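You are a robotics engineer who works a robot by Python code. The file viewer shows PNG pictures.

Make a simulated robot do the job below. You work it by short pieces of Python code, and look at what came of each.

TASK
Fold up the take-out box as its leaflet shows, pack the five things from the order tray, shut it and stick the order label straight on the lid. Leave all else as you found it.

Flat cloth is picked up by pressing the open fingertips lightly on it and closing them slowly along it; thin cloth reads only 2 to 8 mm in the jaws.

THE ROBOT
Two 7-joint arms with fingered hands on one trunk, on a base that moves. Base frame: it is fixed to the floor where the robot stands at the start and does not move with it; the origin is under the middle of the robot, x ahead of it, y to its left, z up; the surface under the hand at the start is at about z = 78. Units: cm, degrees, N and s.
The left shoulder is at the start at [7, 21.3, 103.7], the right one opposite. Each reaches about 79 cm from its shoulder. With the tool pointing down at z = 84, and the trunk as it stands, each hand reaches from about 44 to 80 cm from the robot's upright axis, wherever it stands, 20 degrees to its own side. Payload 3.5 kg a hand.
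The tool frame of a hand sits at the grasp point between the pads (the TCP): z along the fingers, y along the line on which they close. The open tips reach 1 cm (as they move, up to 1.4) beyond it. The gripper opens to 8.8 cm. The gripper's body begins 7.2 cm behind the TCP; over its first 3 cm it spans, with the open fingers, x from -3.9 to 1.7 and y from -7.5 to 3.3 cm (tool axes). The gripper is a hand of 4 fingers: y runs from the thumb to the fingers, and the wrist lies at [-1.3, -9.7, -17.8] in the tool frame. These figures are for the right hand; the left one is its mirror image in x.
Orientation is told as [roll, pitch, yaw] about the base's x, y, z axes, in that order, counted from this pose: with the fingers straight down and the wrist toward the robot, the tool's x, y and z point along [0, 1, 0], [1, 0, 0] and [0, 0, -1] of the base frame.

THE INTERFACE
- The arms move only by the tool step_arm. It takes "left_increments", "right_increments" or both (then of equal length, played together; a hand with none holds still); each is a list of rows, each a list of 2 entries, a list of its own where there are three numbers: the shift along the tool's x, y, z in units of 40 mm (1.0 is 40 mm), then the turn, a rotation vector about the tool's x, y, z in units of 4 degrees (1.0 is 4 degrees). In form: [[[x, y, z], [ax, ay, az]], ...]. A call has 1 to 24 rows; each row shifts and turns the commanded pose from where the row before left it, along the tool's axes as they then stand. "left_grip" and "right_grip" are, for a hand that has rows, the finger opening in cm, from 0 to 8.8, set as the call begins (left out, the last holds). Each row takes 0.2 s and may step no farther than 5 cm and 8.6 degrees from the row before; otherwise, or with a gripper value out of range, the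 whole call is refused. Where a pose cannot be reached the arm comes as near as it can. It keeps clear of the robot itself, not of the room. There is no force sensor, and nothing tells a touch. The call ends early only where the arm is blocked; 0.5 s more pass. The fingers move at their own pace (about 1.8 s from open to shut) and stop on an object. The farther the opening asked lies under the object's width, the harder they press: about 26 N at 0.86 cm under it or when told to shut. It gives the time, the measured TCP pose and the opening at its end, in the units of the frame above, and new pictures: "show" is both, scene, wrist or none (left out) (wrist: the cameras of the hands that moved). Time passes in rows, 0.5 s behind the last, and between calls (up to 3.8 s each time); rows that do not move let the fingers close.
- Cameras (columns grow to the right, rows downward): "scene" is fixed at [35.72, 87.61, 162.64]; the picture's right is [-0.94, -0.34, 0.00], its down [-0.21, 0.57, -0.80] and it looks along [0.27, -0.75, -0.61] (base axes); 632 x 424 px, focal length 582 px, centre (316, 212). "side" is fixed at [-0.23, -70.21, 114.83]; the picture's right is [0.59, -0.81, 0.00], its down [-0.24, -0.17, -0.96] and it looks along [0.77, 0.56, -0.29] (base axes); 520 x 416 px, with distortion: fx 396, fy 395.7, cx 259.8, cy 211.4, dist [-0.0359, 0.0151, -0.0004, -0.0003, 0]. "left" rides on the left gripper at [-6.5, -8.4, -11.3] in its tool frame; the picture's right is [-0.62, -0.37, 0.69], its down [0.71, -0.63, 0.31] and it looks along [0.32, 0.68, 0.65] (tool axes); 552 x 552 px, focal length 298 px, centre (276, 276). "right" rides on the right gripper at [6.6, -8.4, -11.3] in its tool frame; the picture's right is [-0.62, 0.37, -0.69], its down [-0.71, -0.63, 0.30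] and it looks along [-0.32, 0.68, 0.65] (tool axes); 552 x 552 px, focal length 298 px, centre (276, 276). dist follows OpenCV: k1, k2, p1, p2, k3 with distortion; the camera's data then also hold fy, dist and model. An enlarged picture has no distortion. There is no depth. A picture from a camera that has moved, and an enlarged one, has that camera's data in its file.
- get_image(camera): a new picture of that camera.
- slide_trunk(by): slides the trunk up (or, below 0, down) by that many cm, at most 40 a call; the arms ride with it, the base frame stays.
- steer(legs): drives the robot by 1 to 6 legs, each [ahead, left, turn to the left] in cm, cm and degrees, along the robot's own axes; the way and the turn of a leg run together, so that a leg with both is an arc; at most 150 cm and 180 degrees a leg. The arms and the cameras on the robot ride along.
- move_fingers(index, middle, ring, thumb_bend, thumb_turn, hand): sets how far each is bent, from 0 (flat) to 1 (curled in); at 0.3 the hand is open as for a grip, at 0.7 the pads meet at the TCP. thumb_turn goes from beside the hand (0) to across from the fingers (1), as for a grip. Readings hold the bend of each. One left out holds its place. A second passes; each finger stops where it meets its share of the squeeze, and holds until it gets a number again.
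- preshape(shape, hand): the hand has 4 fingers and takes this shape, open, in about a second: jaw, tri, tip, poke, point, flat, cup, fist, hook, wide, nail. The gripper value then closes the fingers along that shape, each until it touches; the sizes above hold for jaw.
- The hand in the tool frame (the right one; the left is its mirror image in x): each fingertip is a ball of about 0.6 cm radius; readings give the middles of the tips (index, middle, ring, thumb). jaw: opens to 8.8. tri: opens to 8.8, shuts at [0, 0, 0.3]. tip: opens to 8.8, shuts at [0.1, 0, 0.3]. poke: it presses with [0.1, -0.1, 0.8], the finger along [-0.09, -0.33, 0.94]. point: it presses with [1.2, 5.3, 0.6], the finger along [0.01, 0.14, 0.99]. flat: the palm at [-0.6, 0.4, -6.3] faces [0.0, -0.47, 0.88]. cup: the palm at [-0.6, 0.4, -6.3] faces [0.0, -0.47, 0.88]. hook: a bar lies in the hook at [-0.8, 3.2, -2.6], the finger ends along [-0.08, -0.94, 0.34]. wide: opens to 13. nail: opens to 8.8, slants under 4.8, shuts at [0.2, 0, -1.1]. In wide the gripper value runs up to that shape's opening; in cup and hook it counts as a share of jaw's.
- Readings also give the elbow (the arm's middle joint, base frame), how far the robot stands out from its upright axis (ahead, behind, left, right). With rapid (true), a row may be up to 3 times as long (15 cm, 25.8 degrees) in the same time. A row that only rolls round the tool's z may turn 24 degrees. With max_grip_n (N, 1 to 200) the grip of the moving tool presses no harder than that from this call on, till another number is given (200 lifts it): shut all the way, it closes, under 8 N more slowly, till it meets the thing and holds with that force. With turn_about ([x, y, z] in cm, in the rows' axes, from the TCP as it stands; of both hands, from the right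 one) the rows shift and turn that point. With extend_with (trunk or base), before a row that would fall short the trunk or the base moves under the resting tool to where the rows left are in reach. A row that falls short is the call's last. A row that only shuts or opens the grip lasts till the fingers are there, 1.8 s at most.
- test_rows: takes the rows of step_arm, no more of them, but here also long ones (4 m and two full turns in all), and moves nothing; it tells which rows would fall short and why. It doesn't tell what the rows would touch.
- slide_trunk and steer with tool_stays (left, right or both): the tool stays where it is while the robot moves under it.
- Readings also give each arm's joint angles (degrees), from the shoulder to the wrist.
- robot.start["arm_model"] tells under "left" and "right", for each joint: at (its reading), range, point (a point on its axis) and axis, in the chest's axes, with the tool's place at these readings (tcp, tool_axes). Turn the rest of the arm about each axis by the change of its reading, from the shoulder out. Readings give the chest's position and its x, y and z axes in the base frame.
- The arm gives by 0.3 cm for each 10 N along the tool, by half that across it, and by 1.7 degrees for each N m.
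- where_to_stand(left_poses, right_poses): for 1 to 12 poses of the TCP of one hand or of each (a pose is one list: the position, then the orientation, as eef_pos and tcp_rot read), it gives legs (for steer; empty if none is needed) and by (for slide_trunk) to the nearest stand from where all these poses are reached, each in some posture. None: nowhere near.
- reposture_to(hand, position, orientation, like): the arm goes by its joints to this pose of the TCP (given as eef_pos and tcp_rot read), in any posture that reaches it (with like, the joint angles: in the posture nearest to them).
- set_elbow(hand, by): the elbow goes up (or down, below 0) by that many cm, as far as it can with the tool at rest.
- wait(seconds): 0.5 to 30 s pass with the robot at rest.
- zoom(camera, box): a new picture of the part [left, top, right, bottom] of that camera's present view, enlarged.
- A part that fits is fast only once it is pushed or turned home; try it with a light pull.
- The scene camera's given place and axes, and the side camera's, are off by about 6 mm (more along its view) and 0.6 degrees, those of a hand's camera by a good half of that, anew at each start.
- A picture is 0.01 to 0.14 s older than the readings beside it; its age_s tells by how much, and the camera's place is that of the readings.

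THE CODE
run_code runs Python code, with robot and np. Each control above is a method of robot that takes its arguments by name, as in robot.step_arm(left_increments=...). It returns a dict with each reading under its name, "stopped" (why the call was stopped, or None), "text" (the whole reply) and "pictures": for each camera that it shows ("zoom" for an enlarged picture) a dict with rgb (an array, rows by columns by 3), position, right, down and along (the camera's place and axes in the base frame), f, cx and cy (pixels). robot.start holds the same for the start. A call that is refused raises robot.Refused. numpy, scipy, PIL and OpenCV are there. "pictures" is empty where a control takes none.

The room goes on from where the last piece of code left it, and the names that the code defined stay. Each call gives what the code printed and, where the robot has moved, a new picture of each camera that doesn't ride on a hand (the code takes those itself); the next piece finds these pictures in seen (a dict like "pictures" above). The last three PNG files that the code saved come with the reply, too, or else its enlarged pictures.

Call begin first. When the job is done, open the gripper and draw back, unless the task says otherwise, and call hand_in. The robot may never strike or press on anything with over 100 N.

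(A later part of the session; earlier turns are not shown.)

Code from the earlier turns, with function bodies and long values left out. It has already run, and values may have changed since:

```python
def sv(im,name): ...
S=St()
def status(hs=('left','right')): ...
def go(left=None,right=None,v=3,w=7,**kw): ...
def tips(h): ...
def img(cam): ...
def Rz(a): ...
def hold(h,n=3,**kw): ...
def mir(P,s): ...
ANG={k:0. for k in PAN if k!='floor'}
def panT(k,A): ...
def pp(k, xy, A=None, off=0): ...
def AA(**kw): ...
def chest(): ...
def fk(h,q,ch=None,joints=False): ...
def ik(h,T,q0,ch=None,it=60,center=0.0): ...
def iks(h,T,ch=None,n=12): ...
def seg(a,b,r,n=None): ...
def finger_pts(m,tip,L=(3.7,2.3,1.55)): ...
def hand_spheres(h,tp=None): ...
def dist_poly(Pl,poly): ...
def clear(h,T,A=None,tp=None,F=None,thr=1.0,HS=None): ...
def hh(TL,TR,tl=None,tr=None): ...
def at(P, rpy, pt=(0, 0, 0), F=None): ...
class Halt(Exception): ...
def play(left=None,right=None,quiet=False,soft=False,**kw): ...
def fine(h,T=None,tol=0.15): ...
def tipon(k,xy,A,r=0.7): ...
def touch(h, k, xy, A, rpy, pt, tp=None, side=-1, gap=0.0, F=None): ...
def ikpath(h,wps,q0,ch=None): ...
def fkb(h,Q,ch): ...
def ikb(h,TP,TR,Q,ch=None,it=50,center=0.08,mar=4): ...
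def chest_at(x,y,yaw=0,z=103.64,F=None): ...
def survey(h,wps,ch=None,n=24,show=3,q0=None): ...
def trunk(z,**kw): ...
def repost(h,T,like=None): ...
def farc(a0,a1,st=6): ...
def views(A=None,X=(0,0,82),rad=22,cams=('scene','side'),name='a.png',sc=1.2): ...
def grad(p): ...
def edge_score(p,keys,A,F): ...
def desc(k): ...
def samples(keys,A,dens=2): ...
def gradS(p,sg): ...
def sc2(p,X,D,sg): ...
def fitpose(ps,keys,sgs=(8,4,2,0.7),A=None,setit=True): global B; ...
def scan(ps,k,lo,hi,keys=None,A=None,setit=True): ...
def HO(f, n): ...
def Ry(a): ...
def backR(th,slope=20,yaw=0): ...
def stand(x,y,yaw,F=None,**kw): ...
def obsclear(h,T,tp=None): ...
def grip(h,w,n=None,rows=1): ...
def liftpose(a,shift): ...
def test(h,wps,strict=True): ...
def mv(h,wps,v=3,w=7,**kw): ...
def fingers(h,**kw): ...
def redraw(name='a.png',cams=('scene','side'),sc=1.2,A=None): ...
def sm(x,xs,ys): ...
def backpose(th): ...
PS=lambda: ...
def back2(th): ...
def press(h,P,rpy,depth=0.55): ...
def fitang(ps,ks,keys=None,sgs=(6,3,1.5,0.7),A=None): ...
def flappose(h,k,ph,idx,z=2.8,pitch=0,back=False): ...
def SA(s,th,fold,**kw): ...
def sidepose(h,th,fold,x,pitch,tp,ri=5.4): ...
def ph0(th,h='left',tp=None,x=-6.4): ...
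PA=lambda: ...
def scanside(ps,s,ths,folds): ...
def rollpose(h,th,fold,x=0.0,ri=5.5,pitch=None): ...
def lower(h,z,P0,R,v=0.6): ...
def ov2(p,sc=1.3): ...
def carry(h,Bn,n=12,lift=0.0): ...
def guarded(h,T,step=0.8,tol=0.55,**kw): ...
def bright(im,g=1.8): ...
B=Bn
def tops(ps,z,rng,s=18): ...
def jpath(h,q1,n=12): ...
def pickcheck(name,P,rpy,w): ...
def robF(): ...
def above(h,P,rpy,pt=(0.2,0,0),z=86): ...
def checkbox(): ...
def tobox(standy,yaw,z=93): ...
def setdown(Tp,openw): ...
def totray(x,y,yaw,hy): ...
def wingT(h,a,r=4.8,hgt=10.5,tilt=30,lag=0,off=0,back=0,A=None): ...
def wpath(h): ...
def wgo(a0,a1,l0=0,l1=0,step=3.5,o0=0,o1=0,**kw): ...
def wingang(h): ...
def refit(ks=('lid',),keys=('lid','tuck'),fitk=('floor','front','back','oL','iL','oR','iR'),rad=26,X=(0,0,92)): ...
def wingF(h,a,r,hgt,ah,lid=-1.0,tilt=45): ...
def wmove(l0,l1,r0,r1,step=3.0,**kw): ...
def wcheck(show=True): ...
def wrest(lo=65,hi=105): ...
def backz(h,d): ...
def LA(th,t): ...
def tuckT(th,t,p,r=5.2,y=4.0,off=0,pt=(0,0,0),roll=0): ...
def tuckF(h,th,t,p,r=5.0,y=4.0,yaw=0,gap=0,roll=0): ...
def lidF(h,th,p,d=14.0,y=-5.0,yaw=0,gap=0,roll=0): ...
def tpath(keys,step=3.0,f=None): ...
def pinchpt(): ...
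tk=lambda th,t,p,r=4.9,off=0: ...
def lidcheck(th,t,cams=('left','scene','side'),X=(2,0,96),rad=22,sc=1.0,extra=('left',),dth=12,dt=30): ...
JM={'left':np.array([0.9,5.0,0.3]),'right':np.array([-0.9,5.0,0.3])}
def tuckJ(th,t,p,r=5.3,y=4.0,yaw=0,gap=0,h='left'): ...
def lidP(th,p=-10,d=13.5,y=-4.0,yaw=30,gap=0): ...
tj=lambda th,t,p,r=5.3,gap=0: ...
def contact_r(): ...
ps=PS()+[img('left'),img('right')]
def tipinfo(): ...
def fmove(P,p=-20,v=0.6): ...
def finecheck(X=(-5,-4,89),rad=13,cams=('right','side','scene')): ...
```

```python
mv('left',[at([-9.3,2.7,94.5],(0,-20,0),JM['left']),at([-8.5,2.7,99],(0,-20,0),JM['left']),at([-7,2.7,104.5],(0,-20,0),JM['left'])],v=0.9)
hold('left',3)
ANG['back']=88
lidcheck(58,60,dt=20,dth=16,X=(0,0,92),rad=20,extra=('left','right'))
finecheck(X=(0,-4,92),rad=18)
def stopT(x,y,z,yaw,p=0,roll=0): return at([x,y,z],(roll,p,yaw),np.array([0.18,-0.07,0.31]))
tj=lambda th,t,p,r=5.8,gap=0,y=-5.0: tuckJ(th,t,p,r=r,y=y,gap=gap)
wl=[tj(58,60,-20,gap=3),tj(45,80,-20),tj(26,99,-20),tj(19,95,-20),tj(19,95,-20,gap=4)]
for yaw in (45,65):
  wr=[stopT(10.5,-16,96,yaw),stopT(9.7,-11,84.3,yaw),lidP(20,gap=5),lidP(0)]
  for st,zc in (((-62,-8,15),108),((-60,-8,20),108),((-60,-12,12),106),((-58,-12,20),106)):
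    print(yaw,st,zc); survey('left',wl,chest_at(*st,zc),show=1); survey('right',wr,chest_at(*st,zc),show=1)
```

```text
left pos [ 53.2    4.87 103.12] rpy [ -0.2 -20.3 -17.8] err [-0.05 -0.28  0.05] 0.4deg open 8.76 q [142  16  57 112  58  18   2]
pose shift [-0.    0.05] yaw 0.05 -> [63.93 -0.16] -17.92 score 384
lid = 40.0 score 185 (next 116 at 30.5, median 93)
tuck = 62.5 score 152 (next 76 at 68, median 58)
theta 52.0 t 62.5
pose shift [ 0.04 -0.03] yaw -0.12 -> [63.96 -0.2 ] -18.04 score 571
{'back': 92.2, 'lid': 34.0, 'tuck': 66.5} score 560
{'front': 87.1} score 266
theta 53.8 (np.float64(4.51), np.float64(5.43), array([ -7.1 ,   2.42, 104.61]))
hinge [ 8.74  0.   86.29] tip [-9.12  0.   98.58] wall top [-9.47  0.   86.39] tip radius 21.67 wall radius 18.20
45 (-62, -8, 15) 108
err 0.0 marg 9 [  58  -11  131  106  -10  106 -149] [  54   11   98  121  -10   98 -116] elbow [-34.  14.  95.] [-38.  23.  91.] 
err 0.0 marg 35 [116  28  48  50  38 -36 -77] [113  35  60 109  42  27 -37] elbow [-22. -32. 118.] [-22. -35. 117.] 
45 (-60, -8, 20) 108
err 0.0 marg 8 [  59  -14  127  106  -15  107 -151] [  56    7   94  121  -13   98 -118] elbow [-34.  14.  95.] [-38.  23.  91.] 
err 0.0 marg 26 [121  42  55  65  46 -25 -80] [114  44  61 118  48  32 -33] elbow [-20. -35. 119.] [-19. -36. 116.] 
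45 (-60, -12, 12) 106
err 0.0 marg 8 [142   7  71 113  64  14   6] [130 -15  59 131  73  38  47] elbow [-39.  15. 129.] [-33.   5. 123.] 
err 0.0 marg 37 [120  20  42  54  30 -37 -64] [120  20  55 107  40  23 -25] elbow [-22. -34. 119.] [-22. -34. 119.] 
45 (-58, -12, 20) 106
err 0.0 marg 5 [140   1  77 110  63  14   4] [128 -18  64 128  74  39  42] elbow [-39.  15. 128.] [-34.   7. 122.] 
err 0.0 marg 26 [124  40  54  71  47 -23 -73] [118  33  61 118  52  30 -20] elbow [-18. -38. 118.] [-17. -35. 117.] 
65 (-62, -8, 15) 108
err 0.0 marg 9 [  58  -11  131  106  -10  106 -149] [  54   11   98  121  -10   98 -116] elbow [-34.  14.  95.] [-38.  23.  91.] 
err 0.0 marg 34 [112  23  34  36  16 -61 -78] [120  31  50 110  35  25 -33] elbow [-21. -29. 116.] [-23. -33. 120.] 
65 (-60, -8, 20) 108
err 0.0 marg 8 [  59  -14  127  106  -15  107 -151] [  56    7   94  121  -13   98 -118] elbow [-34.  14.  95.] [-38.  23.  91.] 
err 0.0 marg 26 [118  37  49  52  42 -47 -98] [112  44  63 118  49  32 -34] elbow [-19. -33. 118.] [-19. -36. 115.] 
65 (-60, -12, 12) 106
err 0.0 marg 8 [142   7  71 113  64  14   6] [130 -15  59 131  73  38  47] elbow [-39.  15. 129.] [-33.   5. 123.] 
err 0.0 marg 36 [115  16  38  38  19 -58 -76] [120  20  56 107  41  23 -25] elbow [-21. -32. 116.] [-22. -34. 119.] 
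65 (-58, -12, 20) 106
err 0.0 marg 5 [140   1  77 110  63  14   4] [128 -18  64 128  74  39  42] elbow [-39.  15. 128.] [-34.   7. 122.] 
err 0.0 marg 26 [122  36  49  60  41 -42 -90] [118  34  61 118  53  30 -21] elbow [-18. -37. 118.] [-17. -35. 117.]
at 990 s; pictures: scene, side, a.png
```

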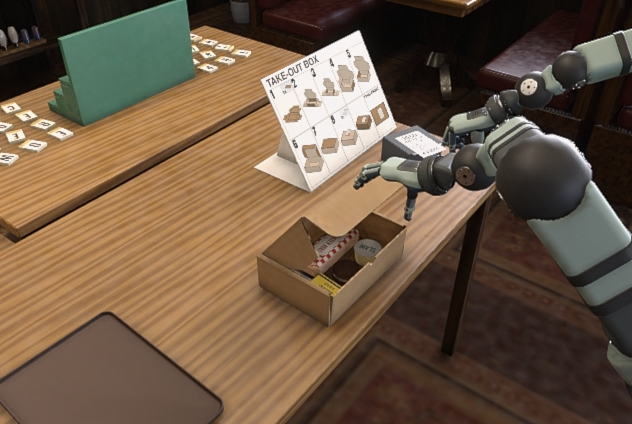

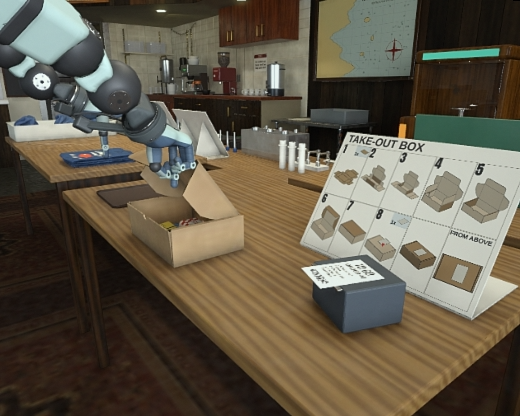

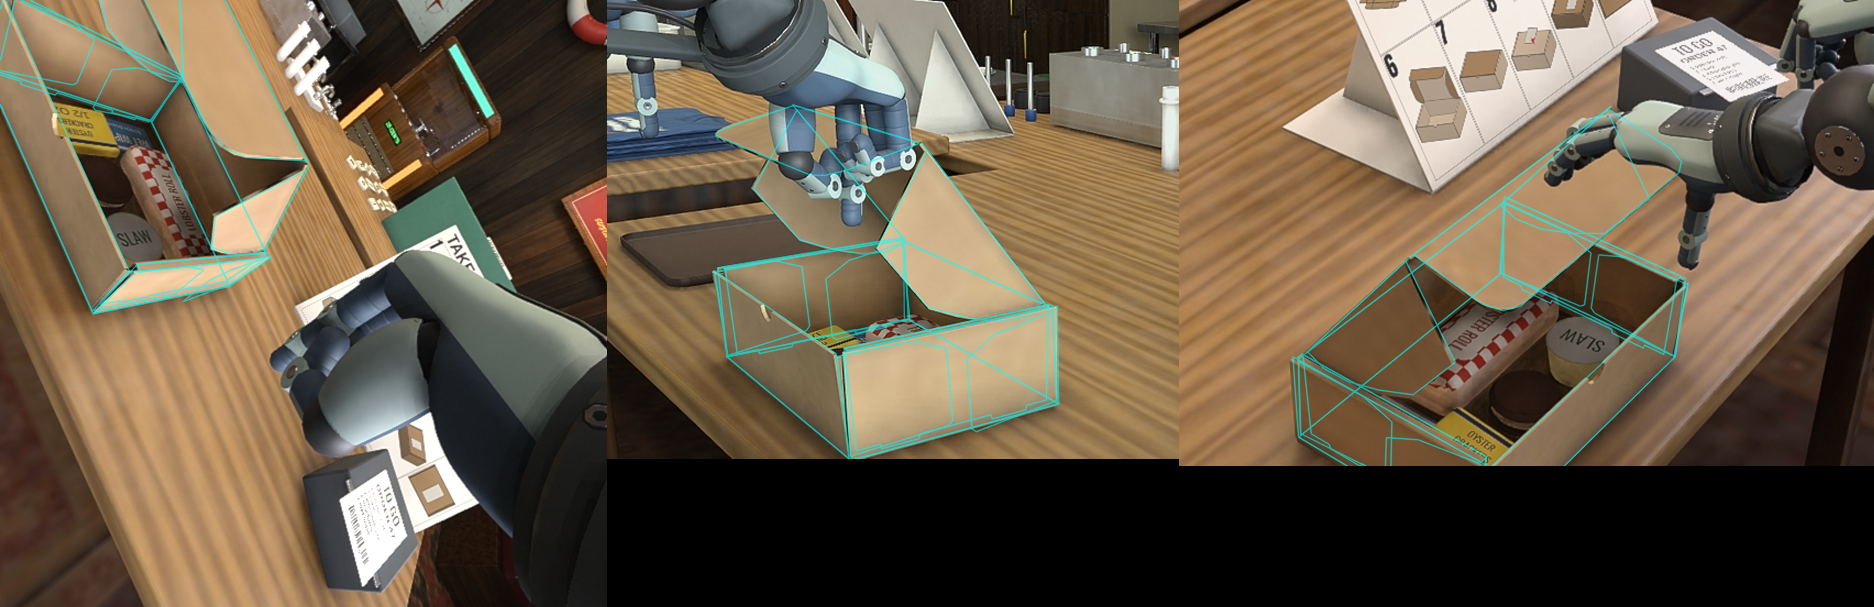

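```python
wl=[tj(54,66,-20,gap=3),tj(42,80,-20),tj(26,99,-20),tj(19,95,-20),tj(19,95,-20,gap=4)]
yaw=45
wr=[stopT(11,-16,96,yaw),stopT(9.6,-11,84.3,yaw),lidP(20,gap=5),lidP(0)]
for st,zc in (((-63,-16,12),106),((-63,-14,10),104),((-62,-18,18),105),((-64,-12,15),104),((-62,-20,10),105)):
    print(yaw,st,zc); survey('left',wl,chest_at(*st,zc),show=1); survey('right',wr,chest_at(*st,zc),show=1)
TPK=np.array(S.r['right_fingertips'])
for yaw in (45,60):
  for roll in (0,-10,10):
    T=stopT(9.6,-11,84.3,yaw,0,roll)
    print(yaw,roll,(Rz(-B.yaw)@T[1])[:,2].round(2),clear('right',T,AA(),TPK,thr=2.0), round(hh(tj(54,66,-20,gap=3),T),1),round(hh(tj(26,99,-20),T),1))
```

```text
45 (-63, -16, 12) 106
err 0.0 marg 15 [136  14  70 114  63  20  -1] [124   0  56 129  68  44  28] elbow [-41.  15. 126.] [-35.   9. 121.] 
err 0.0 marg 26 [111   6  26  28  10 -53 -45] [124   6  43  95  29  14 -19] elbow [-23. -31. 114.] [-26. -31. 121.] 
45 (-63, -14, 10) 104
err 0.0 marg 14 [140  12  70 113  64  15   2] [130  -3  57 130  68  38  33] elbow [-41.  15. 126.] [-36.   9. 122.] 
err 0.0 marg 14 [107   3  22  16   0 -62 -37] [132   2  35  96  20   9 -14] elbow [-24. -29. 110.] [-29. -29. 122.] 
45 (-62, -18, 18) 105
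err 0.0 marg 16 [134  13  74 112  61  18  -7] [122   3  61 128  65  45  17] elbow [-43.  15. 125.] [-37.  12. 120.] 
err 0.0 marg 37 [118  17  39  44  31 -41 -61] [120  17  55  99  43  20 -22] elbow [-21. -34. 117.] [-22. -34. 118.] 
45 (-64, -12, 15) 104
err 0.0 marg 17 [137   4  72 103  62  14  -2] [125  -6  63 120  67  37  24] elbow [-42.  15. 125.] [-37.  11. 120.] 
err 0.0 marg 29 [114  14  29  31  17 -54 -55] [126  20  46 101  34  15 -26] elbow [-24. -29. 114.] [-26. -33. 119.] 
45 (-62, -20, 10) 105
err 0.2 marg 4 [143  23  64 121  59  18  -2] [116  17  65 136  80  48  23] elbow [-42.  14. 127.] [-34.  13. 117.] 
err 0.1 marg 10 [104  -4  20  12   0 -60 -32] [128  -8  38  88  24   7  -8] elbow [-23. -32. 110.] [-29. -30. 121.] 
45 0 [ 0.  0. -1.] {('index', 'back'): 0.33, ('index_tip', 'back'): 0.09, ('middle', 'back'): 1.25, ('middle_tip', 'back'): 1.97, ('thumb', 'back'): 1.09, ('thumb_tip', 'back'): 1.11, ('palm', 'lid'): 1.94, ('cam', 'lid'): 0.27, ('index', 'lid'): 1.06, ('index_tip', 'lid'): 1.47, ('middle', 'lid'): 1.25, ('middle_tip', 'lid'): 1.78, ('thumb', 'lid'): 0.01, ('thumb_tip', 'lid'): 0.72, ('cam', 'tuck'): 1.57, ('index', 'bR'): 1.9, ('index_tip', 'bR'): 1.54, ('middle', 'bR'): 1.92, ('thumb', 'bR'): 1.82, ('palm', 'wR'): 1.94, ('cam', 'wR'): -1.6, ('index', 'wR'): 1.94, ('index_tip', 'wR'): 1.95, ('middle', 'wR'): 1.43, ('middle_tip', 'wR'): 1.8, ('thumb', 'wR'): 0.01, ('thumb_tip', 'wR'): 1.21, ('index_tip', 'oR'): 1.71, ('middle', 'oR'): 1.74, ('ring', 'oR'): 1.76, ('thumb', 'oR'): 1.22, ('middle', 'tR'): 1.56, ('middle_tip', 'tR'): 1.93, ('thumb', 'tR'): 1.22, ('thumb_tip', 'tR'): 1.69, ('index', 'iR'): 1.64, ('index_tip', 'iR'): 1.28, ('middle', 'iR'): 1.6, ('middle_tip', 'iR'): 1.96, ('thumb', 'iR'): 1.22, ('thumb_tip', 'iR'): 1.7} 8.3 9.3
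45 -10 [ 0.12 -0.12 -0.98] {('index', 'back'): 0.29, ('index_tip', 'back'): 0.09, ('middle', 'back'): 1.0, ('middle_tip', 'back'): 1.83, ('ring', 'back'): 1.92, ('thumb', 'back'): 1.01, ('thumb_tip', 'back'): 0.93, ('wrist', 'lid'): 1.79, ('flange', 'lid'): 0.16, ('palm', 'lid'): 0.56, ('cam', 'lid'): -0.13, ('index', 'lid'): 0.89, ('index_tip', 'lid'): 1.47, ('middle', 'lid'): 1.0, ('middle_tip', 'lid'): 1.42, ('ring', 'lid'): 1.91, ('thumb', 'lid'): -0.66, ('thumb_tip', 'lid'): 0.29, ('index', 'bR'): 1.92, ('index_tip', 'bR'): 1.54, ('middle', 'bR'): 1.99, ('thumb', 'bR'): 1.84, ('wrist', 'wR'): 1.81, ('flange', 'wR'): 0.16, ('palm', 'wR'): 0.56, ('cam', 'wR'): -0.87, ('index', 'wR'): 1.95, ('index_tip', 'wR'): 1.95, ('middle', 'wR'): 1.33, ('middle_tip', 'wR'): 1.58, ('ring', 'wR'): 1.91, ('thumb', 'wR'): -0.66, ('thumb_tip', 'wR'): 1.29, ('index_tip', 'oR'): 1.71, ('middle', 'oR'): 1.87, ('ring', 'oR'): 1.77, ('thumb', 'oR'): 1.18, ('middle', 'tR'): 1.55, ('middle_tip', 'tR'): 2.0, ('ring', 'tR'): 1.84, ('thumb', 'tR'): 1.15, ('thumb_tip', 'tR'): 1.92, ('index', 'iR'): 1.65, ('index_tip', 'iR'): 1.28, ('middle', 'iR'): 1.58, ('ring', 'iR'): 1.88, ('thumb', 'iR'): 1.17, ('thumb_tip', 'iR'): 1.93} 7.6 6.9
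45 10 [-0.12  0.12 -0.98] {('index', 'back'): 0.37, ('index_tip', 'back'): 0.09, ('middle', 'back'): 1.49, ('thumb', 'back'): 1.17, ('thumb_tip', 'back'): 1.28, ('cam', 'lid'): -0.03, ('index', 'lid'): 1.2, ('index_tip', 'lid'): 1.47, ('middle', 'lid'): 1.49, ('thumb', 'lid'): 0.56, ('thumb_tip', 'lid'): 1.1, ('cam', 'tuck'): 1.89, ('index', 'bR'): 1.88, ('index_tip', 'bR'): 1.54, ('middle', 'bR'): 1.9, ('thumb', 'bR'): 1.61, ('cam', 'wR'): -0.06, ('index', 'wR'): 1.94, ('index_tip', 'wR'): 1.95, ('middle', 'wR'): 1.61, ('thumb', 'wR'): 0.56, ('thumb_tip', 'wR'): 1.27, ('index_tip', 'oR'): 1.71, ('middle', 'oR'): 1.69, ('middle_tip', 'oR'): 1.9, ('ring', 'oR'): 1.88, ('thumb', 'oR'): 1.22, ('thumb_tip', 'oR'): 1.87, ('middle', 'tR'): 1.65, ('middle_tip', 'tR'): 1.99, ('thumb', 'tR'): 1.06, ('thumb_tip', 'tR'): 1.53, ('index', 'iR'): 1.63, ('index_tip', 'iR'): 1.28, ('middle', 'iR'): 1.7, ('thumb', 'iR'): 1.07, ('thumb_tip', 'iR'): 1.55} 9.8 11.7
60 0 [ 0.  0. -1.] {('index', 'back'): 0.25, ('index_tip', 'back'): 0.09, ('middle', 'back'): 1.32, ('thumb', 'back'): 1.1, ('thumb_tip', 'back'): 1.1, ('cam', 'lid'): 1.47, ('index', 'lid'): 0.75, ('index_tip', 'lid'): 1.47, ('middle', 'lid'): 1.32, ('middle_tip', 'lid'): 1.95, ('thumb', 'lid'): 0.4, ('thumb_tip', 'lid'): 0.72, ('index', 'bR'): 1.92, ('index_tip', 'bR'): 1.54, ('thumb', 'bR'): 1.69, ('cam', 'wR'): 1.06, ('index', 'wR'): 1.93, ('index_tip', 'wR'): 1.95, ('middle', 'wR'): 1.61, ('middle_tip', 'wR'): 1.99, ('thumb', 'wR'): 0.4, ('thumb_tip', 'wR'): 1.14, ('index_tip', 'oR'): 1.71, ('middle', 'oR'): 2.0, ('thumb', 'oR'): 1.32, ('middle', 'tR'): 1.77, ('thumb', 'tR'): 1.13, ('thumb_tip', 'tR'): 1.61, ('index', 'iR'): 1.64, ('index_tip', 'iR'): 1.28, ('middle', 'iR'): 1.81, ('thumb', 'iR'): 1.13, ('thumb_tip', 'iR'):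 1.63} 10.6 11.6
60 -10 [ 0.15 -0.09 -0.98] {('index', 'back'): 0.19, ('index_tip', 'back'): 0.09, ('middle', 'back'): 1.0, ('middle_tip', 'back'): 1.87, ('thumb', 'back'): 1.01, ('thumb_tip', 'back'): 0.93, ('flange', 'lid'): 1.37, ('palm', 'lid'): 1.12, ('cam', 'lid'): 1.88, ('index', 'lid'): 0.48, ('index_tip', 'lid'): 1.47, ('middle', 'lid'): 1.0, ('middle_tip', 'lid'): 1.49, ('thumb', 'lid'): -0.21, ('thumb_tip', 'lid'): 0.21, ('index', 'bR'): 1.93, ('index_tip', 'bR'): 1.54, ('thumb', 'bR'): 1.79, ('flange', 'wR'): 1.37, ('palm', 'wR'): 1.12, ('cam', 'wR'): 0.05, ('index', 'wR'): 1.94, ('index_tip', 'wR'): 1.95, ('middle', 'wR'): 1.43, ('middle_tip', 'wR'): 1.65, ('thumb', 'wR'): -0.21, ('thumb_tip', 'wR'): 1.05, ('index_tip', 'oR'): 1.71, ('thumb', 'oR'): 1.18, ('middle', 'tR'): 1.67, ('thumb', 'tR'): 1.15, ('thumb_tip', 'tR'): 1.73, ('index', 'iR'): 1.64, ('index_tip', 'iR'): 1.28, ('middle', 'iR'): 1.7, ('thumb', 'iR'): 1.15, ('thumb_tip', 'iR'): 1.73} 9.8 9.2
60 10 [-0.15  0.09 -0.98] {('index', 'back'): 0.3, ('index_tip', 'back'): 0.09, ('middle', 'back'): 1.64, ('thumb', 'back'): 1.25, ('thumb_tip', 'back'): 1.33, ('index', 'lid'): 0.97, ('index_tip', 'lid'): 1.47, ('middle', 'lid'): 1.64, ('thumb', 'lid'): 0.92, ('thumb_tip', 'lid'): 1.17, ('index', 'bR'): 1.91, ('index_tip', 'bR'): 1.54, ('thumb', 'bR'): 1.63, ('index', 'wR'): 1.94, ('index_tip', 'wR'): 1.95, ('middle', 'wR'): 1.84, ('thumb', 'wR'): 0.92, ('thumb_tip', 'wR'): 1.36, ('index_tip', 'oR'): 1.71, ('thumb', 'oR'): 1.18, ('thumb_tip', 'oR'): 1.92, ('middle', 'tR'): 1.95, ('thumb', 'tR'): 1.14, ('thumb_tip', 'tR'): 1.6, ('index', 'iR'): 1.64, ('index_tip', 'iR'): 1.28, ('middle', 'iR'): 1.99, ('thumb', 'iR'): 1.16, ('thumb_tip', 'iR'): 1.62} 12.2 13.9
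at 990 s; pictures: none, as the robot has not moved
```

```python
TL=at([-13,6,109],(0,-20,-20)); TR=at([-16,-37,105],(0,0,25))
print(test('left',[TL],False),test('right',[TR],False))
go(left=TL,right=TR,v=3,w=6)
stand(-61,-17,20); trunk(105)
status()
finecheck(X=(0,-4,92),rad=18)
ST=lambda x,y,z: stopT(x,y,z,62,0,15)
wr=[ST(12,-24,96),ST(11.5,-13,88),ST(11.2,-11.3,84.2),ST(9.6,-11.3,84.2)]
print(test('right',wr,False))
for T in wr: print(clear('right',T,AA(),TPK,thr=1.2))
```

```text
True True
left pos [ 53.33   9.36 108.96] rpy [  0.  -20.1 -37.9] err [-0.13 -0.17 -0.04] 0.2deg open 8.76 q [148  38  56 114  42   5 -32]
right pos [ 37.47 -30.61 104.83] rpy [0.6 0.1 7.1] err [ 0.18 -0.19 -0.17] 0.6deg open 0.0 q [170  44  12 103  31 -31 -57]
base [0.66 2.33 1.8 ] None []
chest [1.02, 2.17, 105.34] None []
left pos [ 54.29  14.24 106.04] rpy [  0.1 -20.3 -20.1] err [0. 0. 0.] 0.0deg open 8.76 q [148  38  56 115  42   6 -32]
right pos [ 51.55 -28.57 101.85] rpy [ 0.5  0.1 24.9] err [0. 0. 0.] 0.0deg open 0.0 q [170  44  11 104  31 -30 -57]
pose shift [ 0.01 -0.03] yaw 0.01 -> [63.96 -0.23] -18.02 score 571
{'back': 92.2, 'lid': 33.9, 'tuck': 66.7} score 550
{'front': 87.7} score 254
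theta 53.9 (np.float64(5.66), np.float64(8.67), array([ -8.92,  11.5 , 107.51]))
hinge [ 8.74  0.   86.29] tip [-9.09  0.   98.58] wall top [-9.38  0.   86.39] tip radius 21.65 wall radius 18.12
right hand would fall short: row 1, 2, 3 (row 1: the arm is stretched; short by 1.1 cm and 1.0 degrees; another posture of the arm reaches the last pose; with extend_with the robot looks for a place from which the rows are in reach)
False
{}
{}
{}
{('index', 'back'): 0.31, ('index_tip', 'back'): 0.08, ('index', 'lid'): 1.07, ('thumb', 'lid'): 1.17, ('thumb', 'wR'): 1.17, ('thumb', 'oR'): 1.04, ('thumb', 'tR'): 1.14, ('index_tip', 'iR'): 1.03, ('thumb', 'iR'): 1.18}
at 994 s; pictures: scene, side, a.png
```

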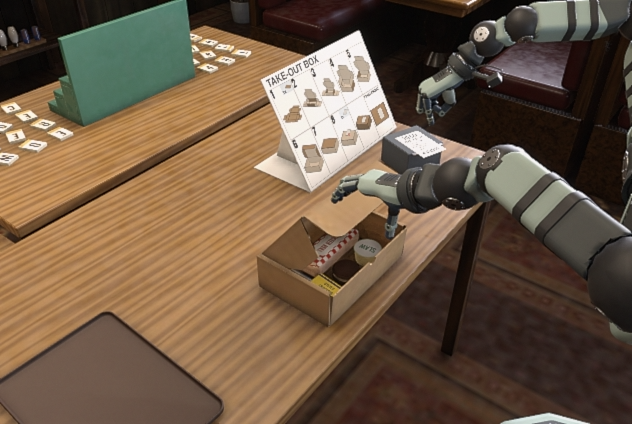

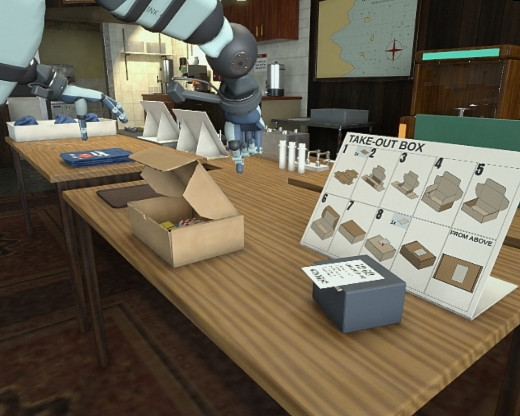

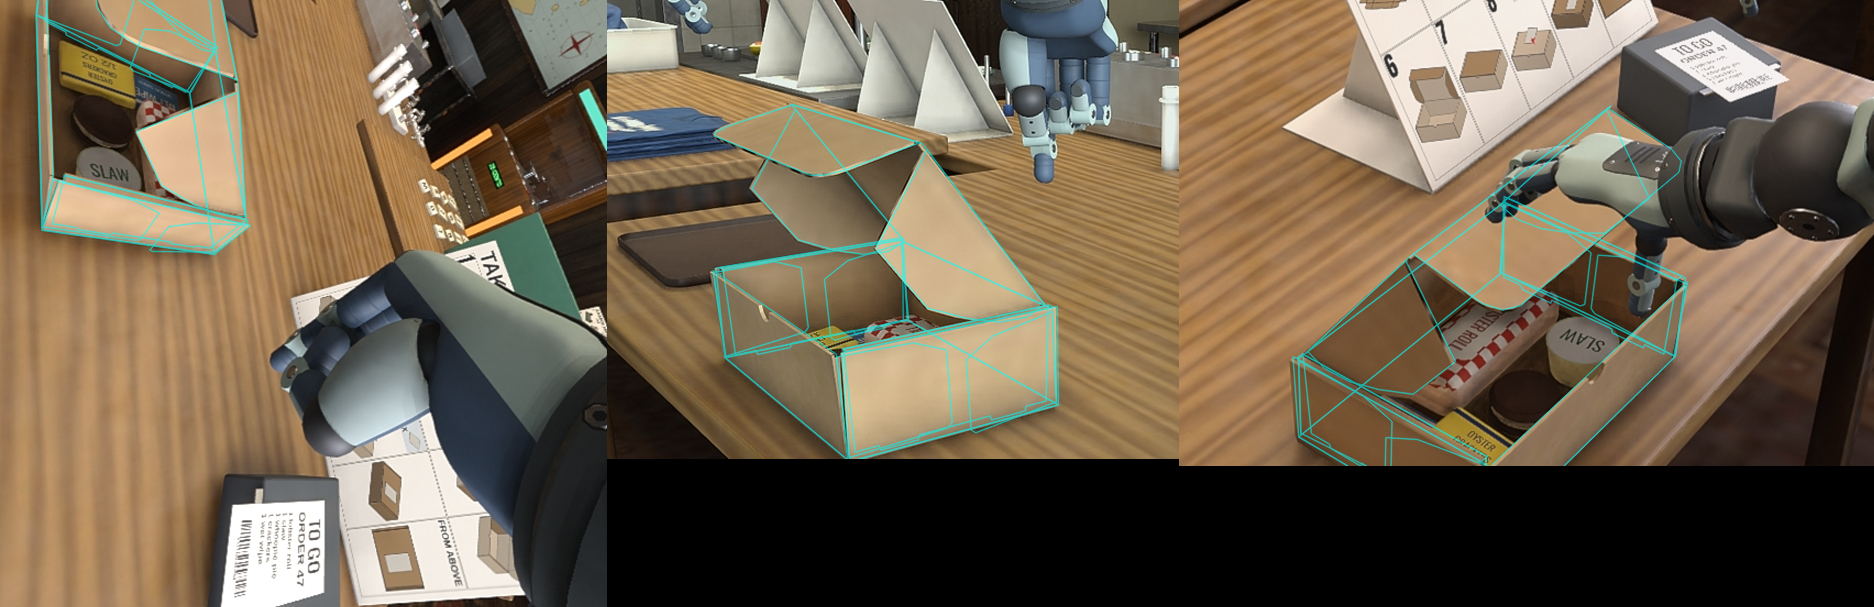

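```python
stand(-58.5,-17,24)
wr=[ST(11,-22,95),ST(11.2,-13,88),ST(11.0,-11.3,84.2)]
ok=test('right',wr+[ST(9.6,-11.3,84.2)],False); print(ok)
wl=[tj(54,66.5,-20,gap=4),tj(54,66.5,-20),tj(42,80,-20),tj(26,99,-20),tj(19,95,-20)]
print(test('left',wl,False))
if ok:
    mv('right',wr[:2],v=2.5); mv('right',wr[2:],v=1.2); fine('right')
    guarded('right',ST(9.75,-11.3,84.2),step=0.5)
    views(None,(8,-11,86),rad=10,cams=('right','side','scene'),name='a.png',sc=1.1)
```

```text
base [3.24 1.3  6.1 ] None []
True
True
right pos [ 70.9  -16.22  88.36] rpy [14.8 -0.2 43.8] err [ 0.08 -0.02  0.11] 0.3deg open 0.0 q [112  29  33  50   6 -53 -56]
right pos [ 71.09 -14.69  84.44] rpy [14.9 -0.2 43.8] err [-0.06 -0.17 -0.01] 0.3deg open 0.0 q [107  28  34  49   4 -49 -56]
right pos [ 70.03 -14.21  84.55] rpy [14.9 -0.2 43.9] err [ 0.06 -0.08  0.1 ] 0.2deg open 0.0 q [110  29  34  55   4 -46 -56]
at 1003 s; pictures: scene, side, a.png
```

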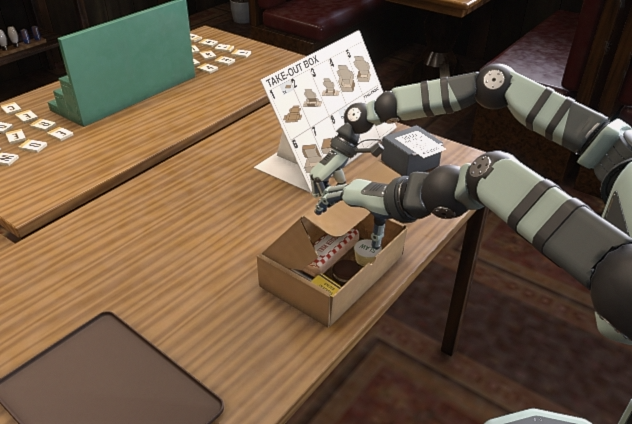

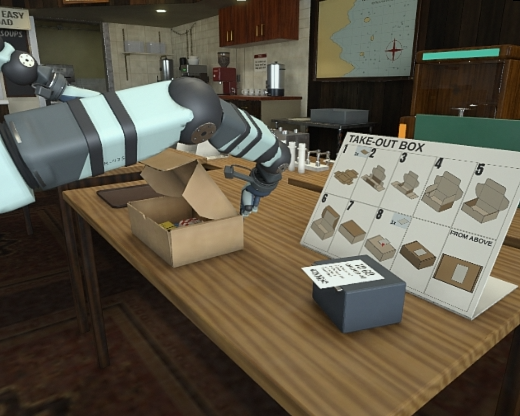

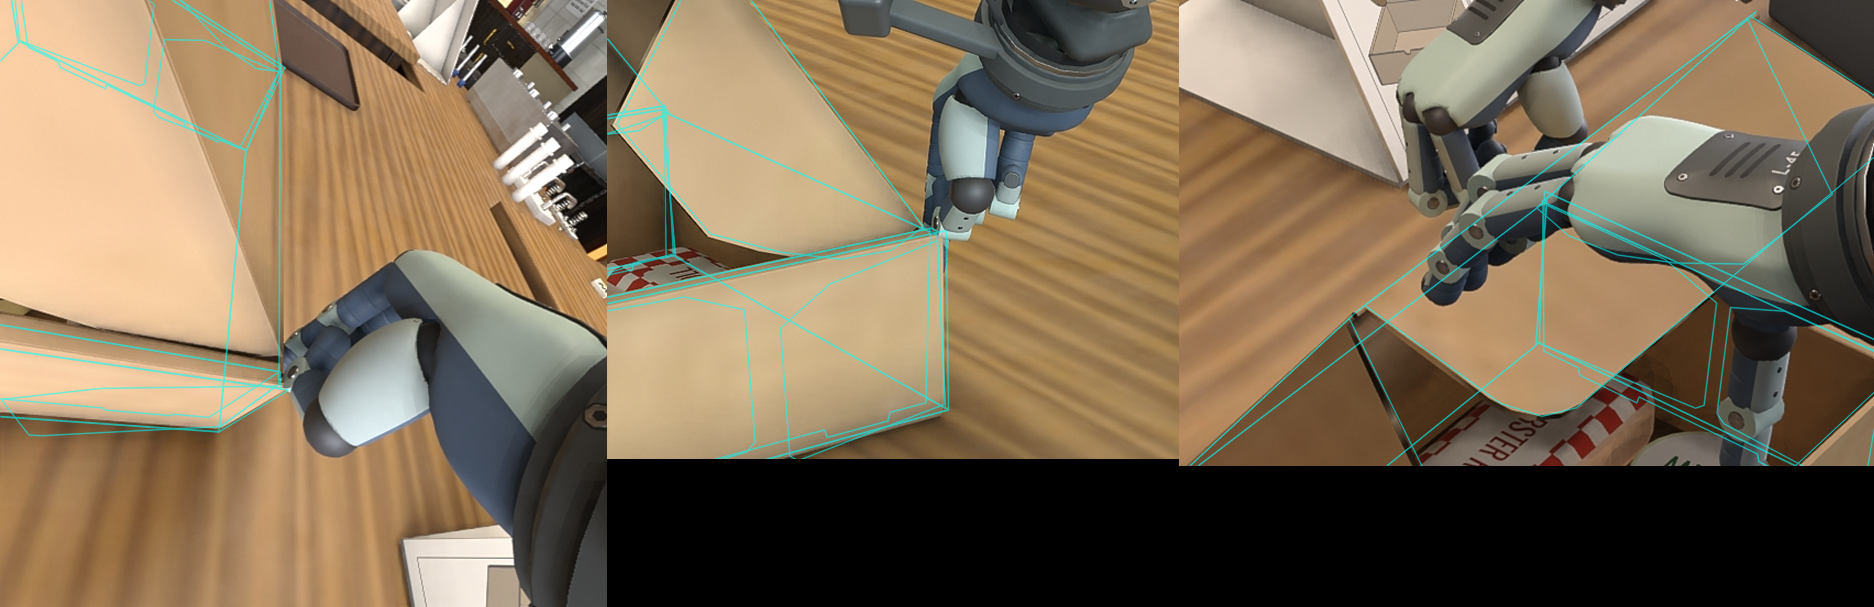

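```python
tj=lambda th,t,p,r=5.6,gap=0.1,y=-6.0: tuckJ(th,t,p,r=r,y=y,gap=gap)
mv('left',[tj(54,66.5,-20,gap=5)],v=2.5)
mv('left',[tj(54,66.5,-20,gap=0.4)],v=1.2); fine('left')
play(left=tpath([(54,66.5,-20),(43,80,-20),(33,93,-20)],step=1.6,f=tj))
hold('left',2)
ANG['lid']=180-ANG['back']-33; ANG['tuck']=92
def finecheck(X=(-6,-4,89),rad=12,cams=('left','side','scene'),hc=('left',)):
    views(False,(0,0,88),19); ps=PS()+[img(c) for c in hc]
    fitpose(ps,['floor','oL','oR'],(3,1.5,0.8))
    fitang(ps,['back','lid','tuck'],keys=['lid','tuck','wL','wR'],sgs=(6,4,2,1,0.7))
    fitang(ps,['front'],keys=['front'],sgs=(3,1.5,0.7))
    print('theta %.1f'%(180-ANG['back']-ANG['lid']),contact_r()); tipinfo()
    views(None,X,rad=rad,cams=cams,name='a.png',sc=1.1)
finecheck()
```

```text
left pos [ 49.67  -2.59 103.28] rpy [  0.1 -19.9 -17.8] err [0.16 0.2  0.04] 0.3deg open 8.76 q [149   4  69 114  51  11   2]
left pos [50.65 -3.17 98.86] rpy [  0.1 -19.9 -17.8] err [ 0.2  -0.08  0.12] 0.3deg open 8.76 q [144   0  66 115  49  18   4]
left pos [48.35 -2.4  89.74] rpy [ -0.2 -20.4 -18. ] err [-0.08  0.04 -0.12] 0.4deg open 8.74 q [135  -7  60 122  51  34  14]
pose shift [-0.2   0.06] yaw -0.28 -> [63.79 -0.12] -18.30 score 374
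{'back': 92.1, 'lid': 57.4, 'tuck': 91.4} score 533
{'front': 87.6} score 222
theta 30.5 (np.float64(4.88), np.float64(0.74), array([-9.22, -6.12, 91.2 ]))
hinge [ 8.75  0.   86.29] tip [-9.99  0.   88.28] wall top [-9.4   0.   86.39] tip radius 18.85 wall radius 18.15
at 1012 s; pictures: scene, side, a.png
```

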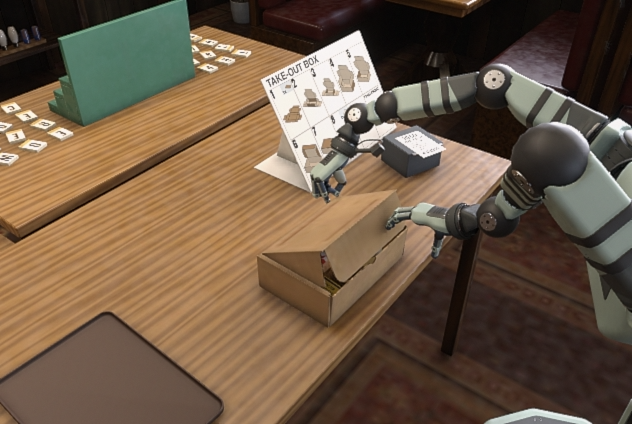

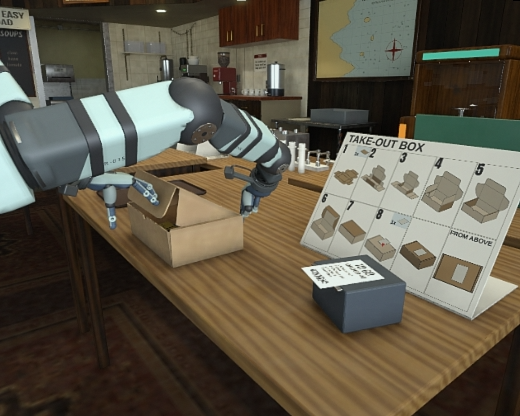

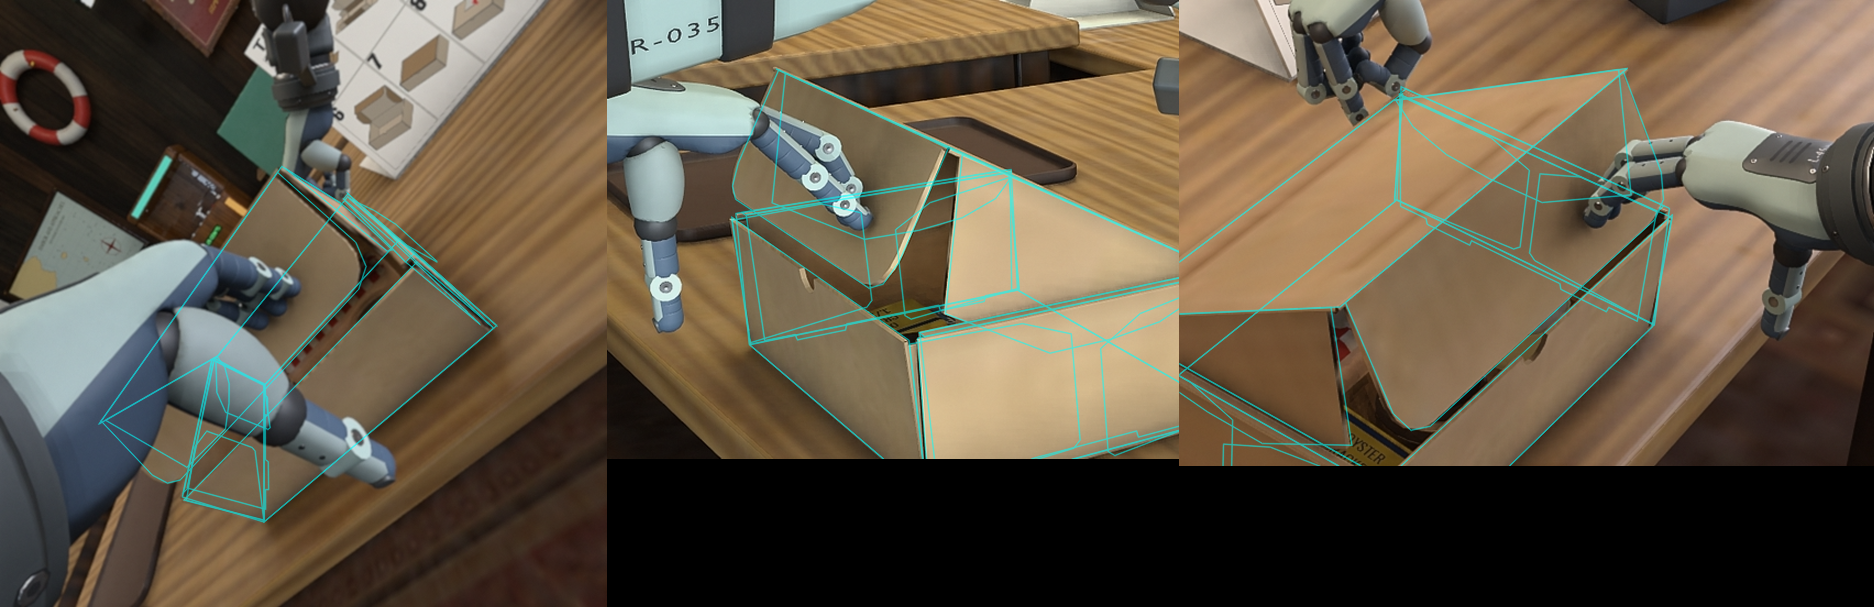

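```python
def fstep(dx,dz,v=0.3):
    T=S.cmd['left']; d=B.w([dx,0,dz])-B.w([0,0,0])
    mv('left',[(T[0]+d,T[1])],v=v); hold('left',2)
fstep(0.55,-0.95)
ANG['lid']+=2; ANG['tuck']+=6
finecheck()
```

```text
left pos [48.69 -2.58 88.91] rpy [ -0.2 -20.3 -18.1] err [-0.26  0.03  0.  ] 0.4deg open 8.81 q [134  -7  59 121  50  36  14]
pose shift [ 0.02 -0.06] yaw -0.14 -> [63.79 -0.18] -18.44 score 364
{'back': 92.5, 'lid': 58.8, 'tuck': 99.2} score 526
{'front': 87.7} score 227
theta 28.7 (np.float64(4.86), np.float64(0.53), array([-8.64, -6.14, 90.22]))
hinge [ 8.69  0.   86.29] tip [-9.13  0.   87.27] wall top [-9.38  0.   86.39] tip radius 17.85 wall radius 18.08
at 1014 s; pictures: scene, side, a.png
```

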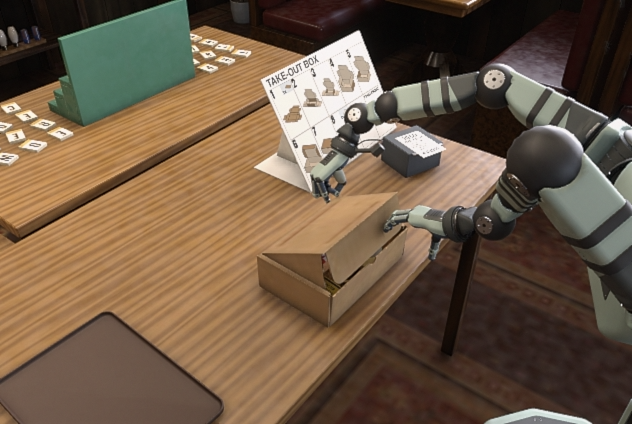

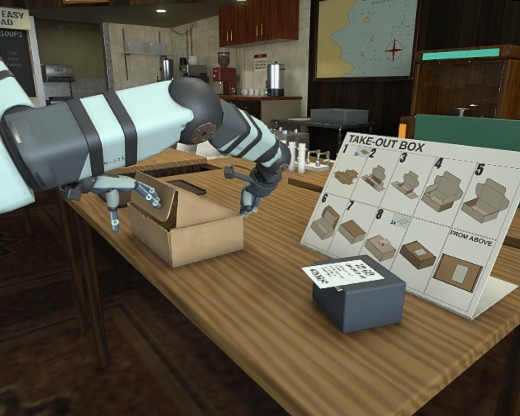

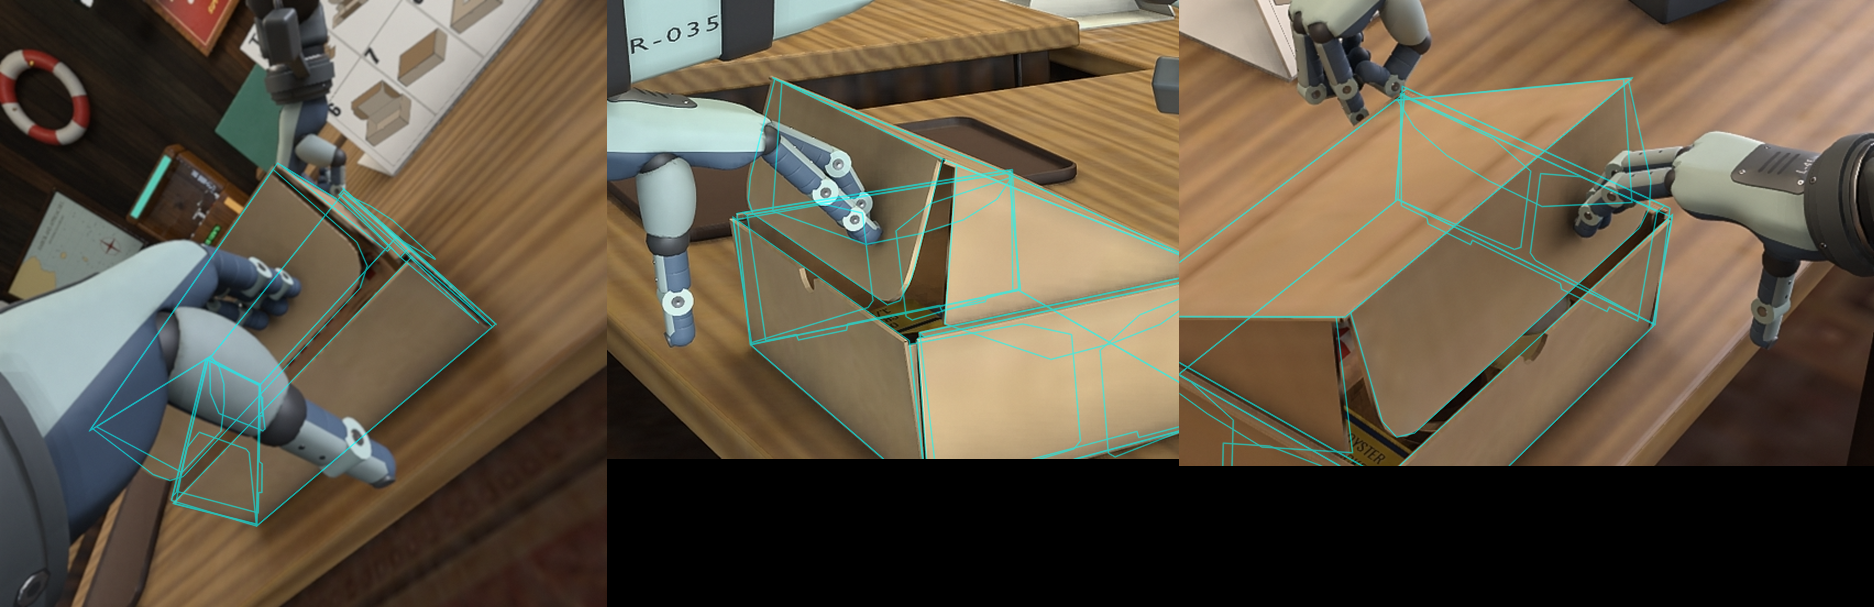

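```python
fstep(0.0,-0.8); fstep(-0.12,-0.8)
ANG['lid']+=5; ANG['tuck']+=1
finecheck()
```

```text
left pos [48.8  -2.72 88.15] rpy [ -0.2 -20.2 -18.2] err [-0.15 -0.11  0.04] 0.4deg open 8.79 q [133  -8  58 121  50  37  14]
left pos [48.76 -2.65 87.33] rpy [ -0.2 -20.3 -18.1] err [-0.08 -0.08  0.02] 0.4deg open 8.8 q [132  -9  57 121  50  38  14]
pose shift [-0.05 -0.1 ] yaw 0.13 -> [63.71 -0.26] -18.31 score 358
{'back': 92.5, 'lid': 63.9, 'tuck': 104.5} score 474
{'front': 87.9} score 201
theta 23.6 (np.float64(4.71), np.float64(0.67), array([-8.61, -6.06, 88.69]))
hinge [ 8.69  0.   86.29] tip [-8.44  0.   85.54] wall top [-9.35  0.   86.39] tip radius 17.15 wall radius 18.05
at 1017 s; pictures: scene, side, a.png
```

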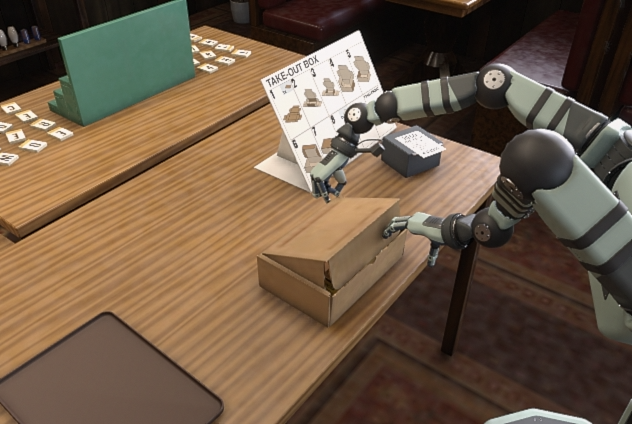

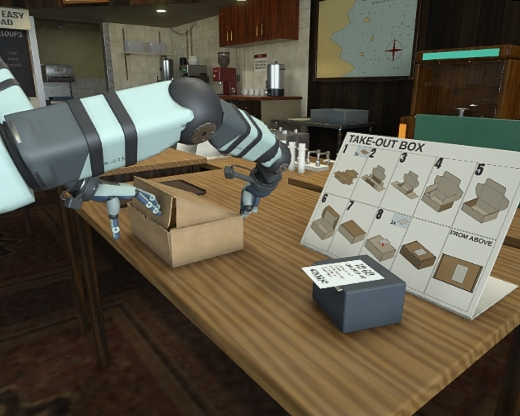

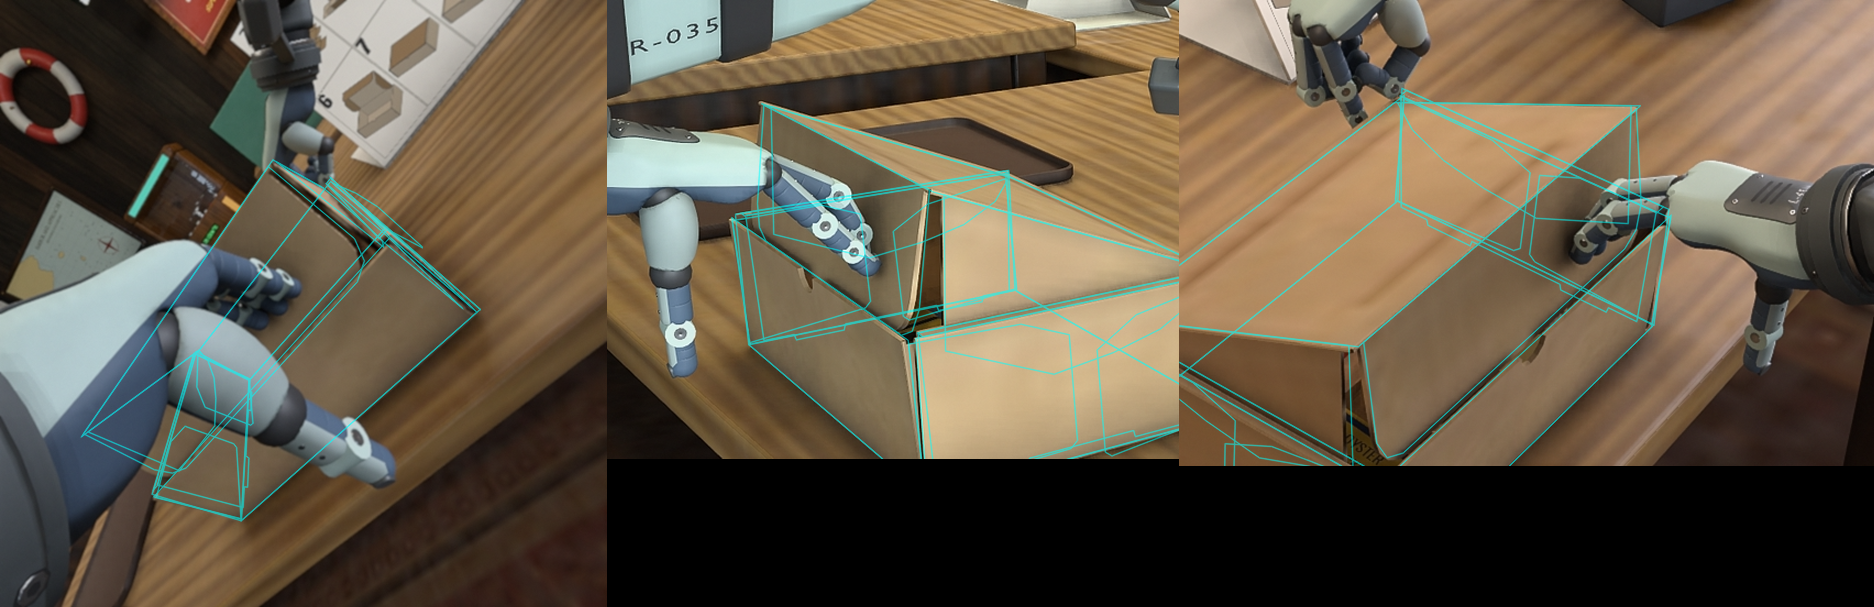

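```python
fstep(-0.45,-1.0)
ANG['lid']+=3; ANG['tuck']-=4
finecheck()
th=180-ANG['back']-ANG['lid']
PK=np.array([0.18,-0.07,0.31])
LP=lambda th,gap=0,d=12.5,y=-1.0,yaw=55,p=0: lidP(th,p=p,d=d,y=y,yaw=yaw,gap=gap)
wr=[ST(11,-11.3,84.2),ST(11,-12,92),at([3,-6,97],(5,0,58),PK),LP(th,gap=3),LP(th)]
print(test('right',wr+[LP(0)],False))
for T in wr: print(clear('right',T,AA(),TPK,thr=1.2), round(hh(S.cmd['left'],T),1))
```

```text
left pos [48.3  -2.43 86.44] rpy [ -0.2 -20.2 -18.2] err [-0.11 -0.    0.13] 0.4deg open 8.8 q [131 -10  56 121  50  40  16]
pose shift [-0.02 -0.01] yaw -0.02 -> [63.69 -0.27] -18.34 score 381
{'back': 92.4, 'lid': 64.9, 'tuck': 105.5} score 459
{'front': 86.5} score 181
theta 22.7 (np.float64(5.39), np.float64(1.23), array([-9.19, -5.96, 87.8 ]))
hinge [ 8.71  0.   86.29] tip [-8.27  0.   85.25] wall top [-9.55  0.   86.38] tip radius 17.02 wall radius 18.26
True
{} 16.1
{} 19.7
{} 12.9
{} 8.5
{('index', 'lid'): 0.35, ('index_tip', 'lid'): -0.02} 5.7
at 1019 s; pictures: scene, side, a.png
```

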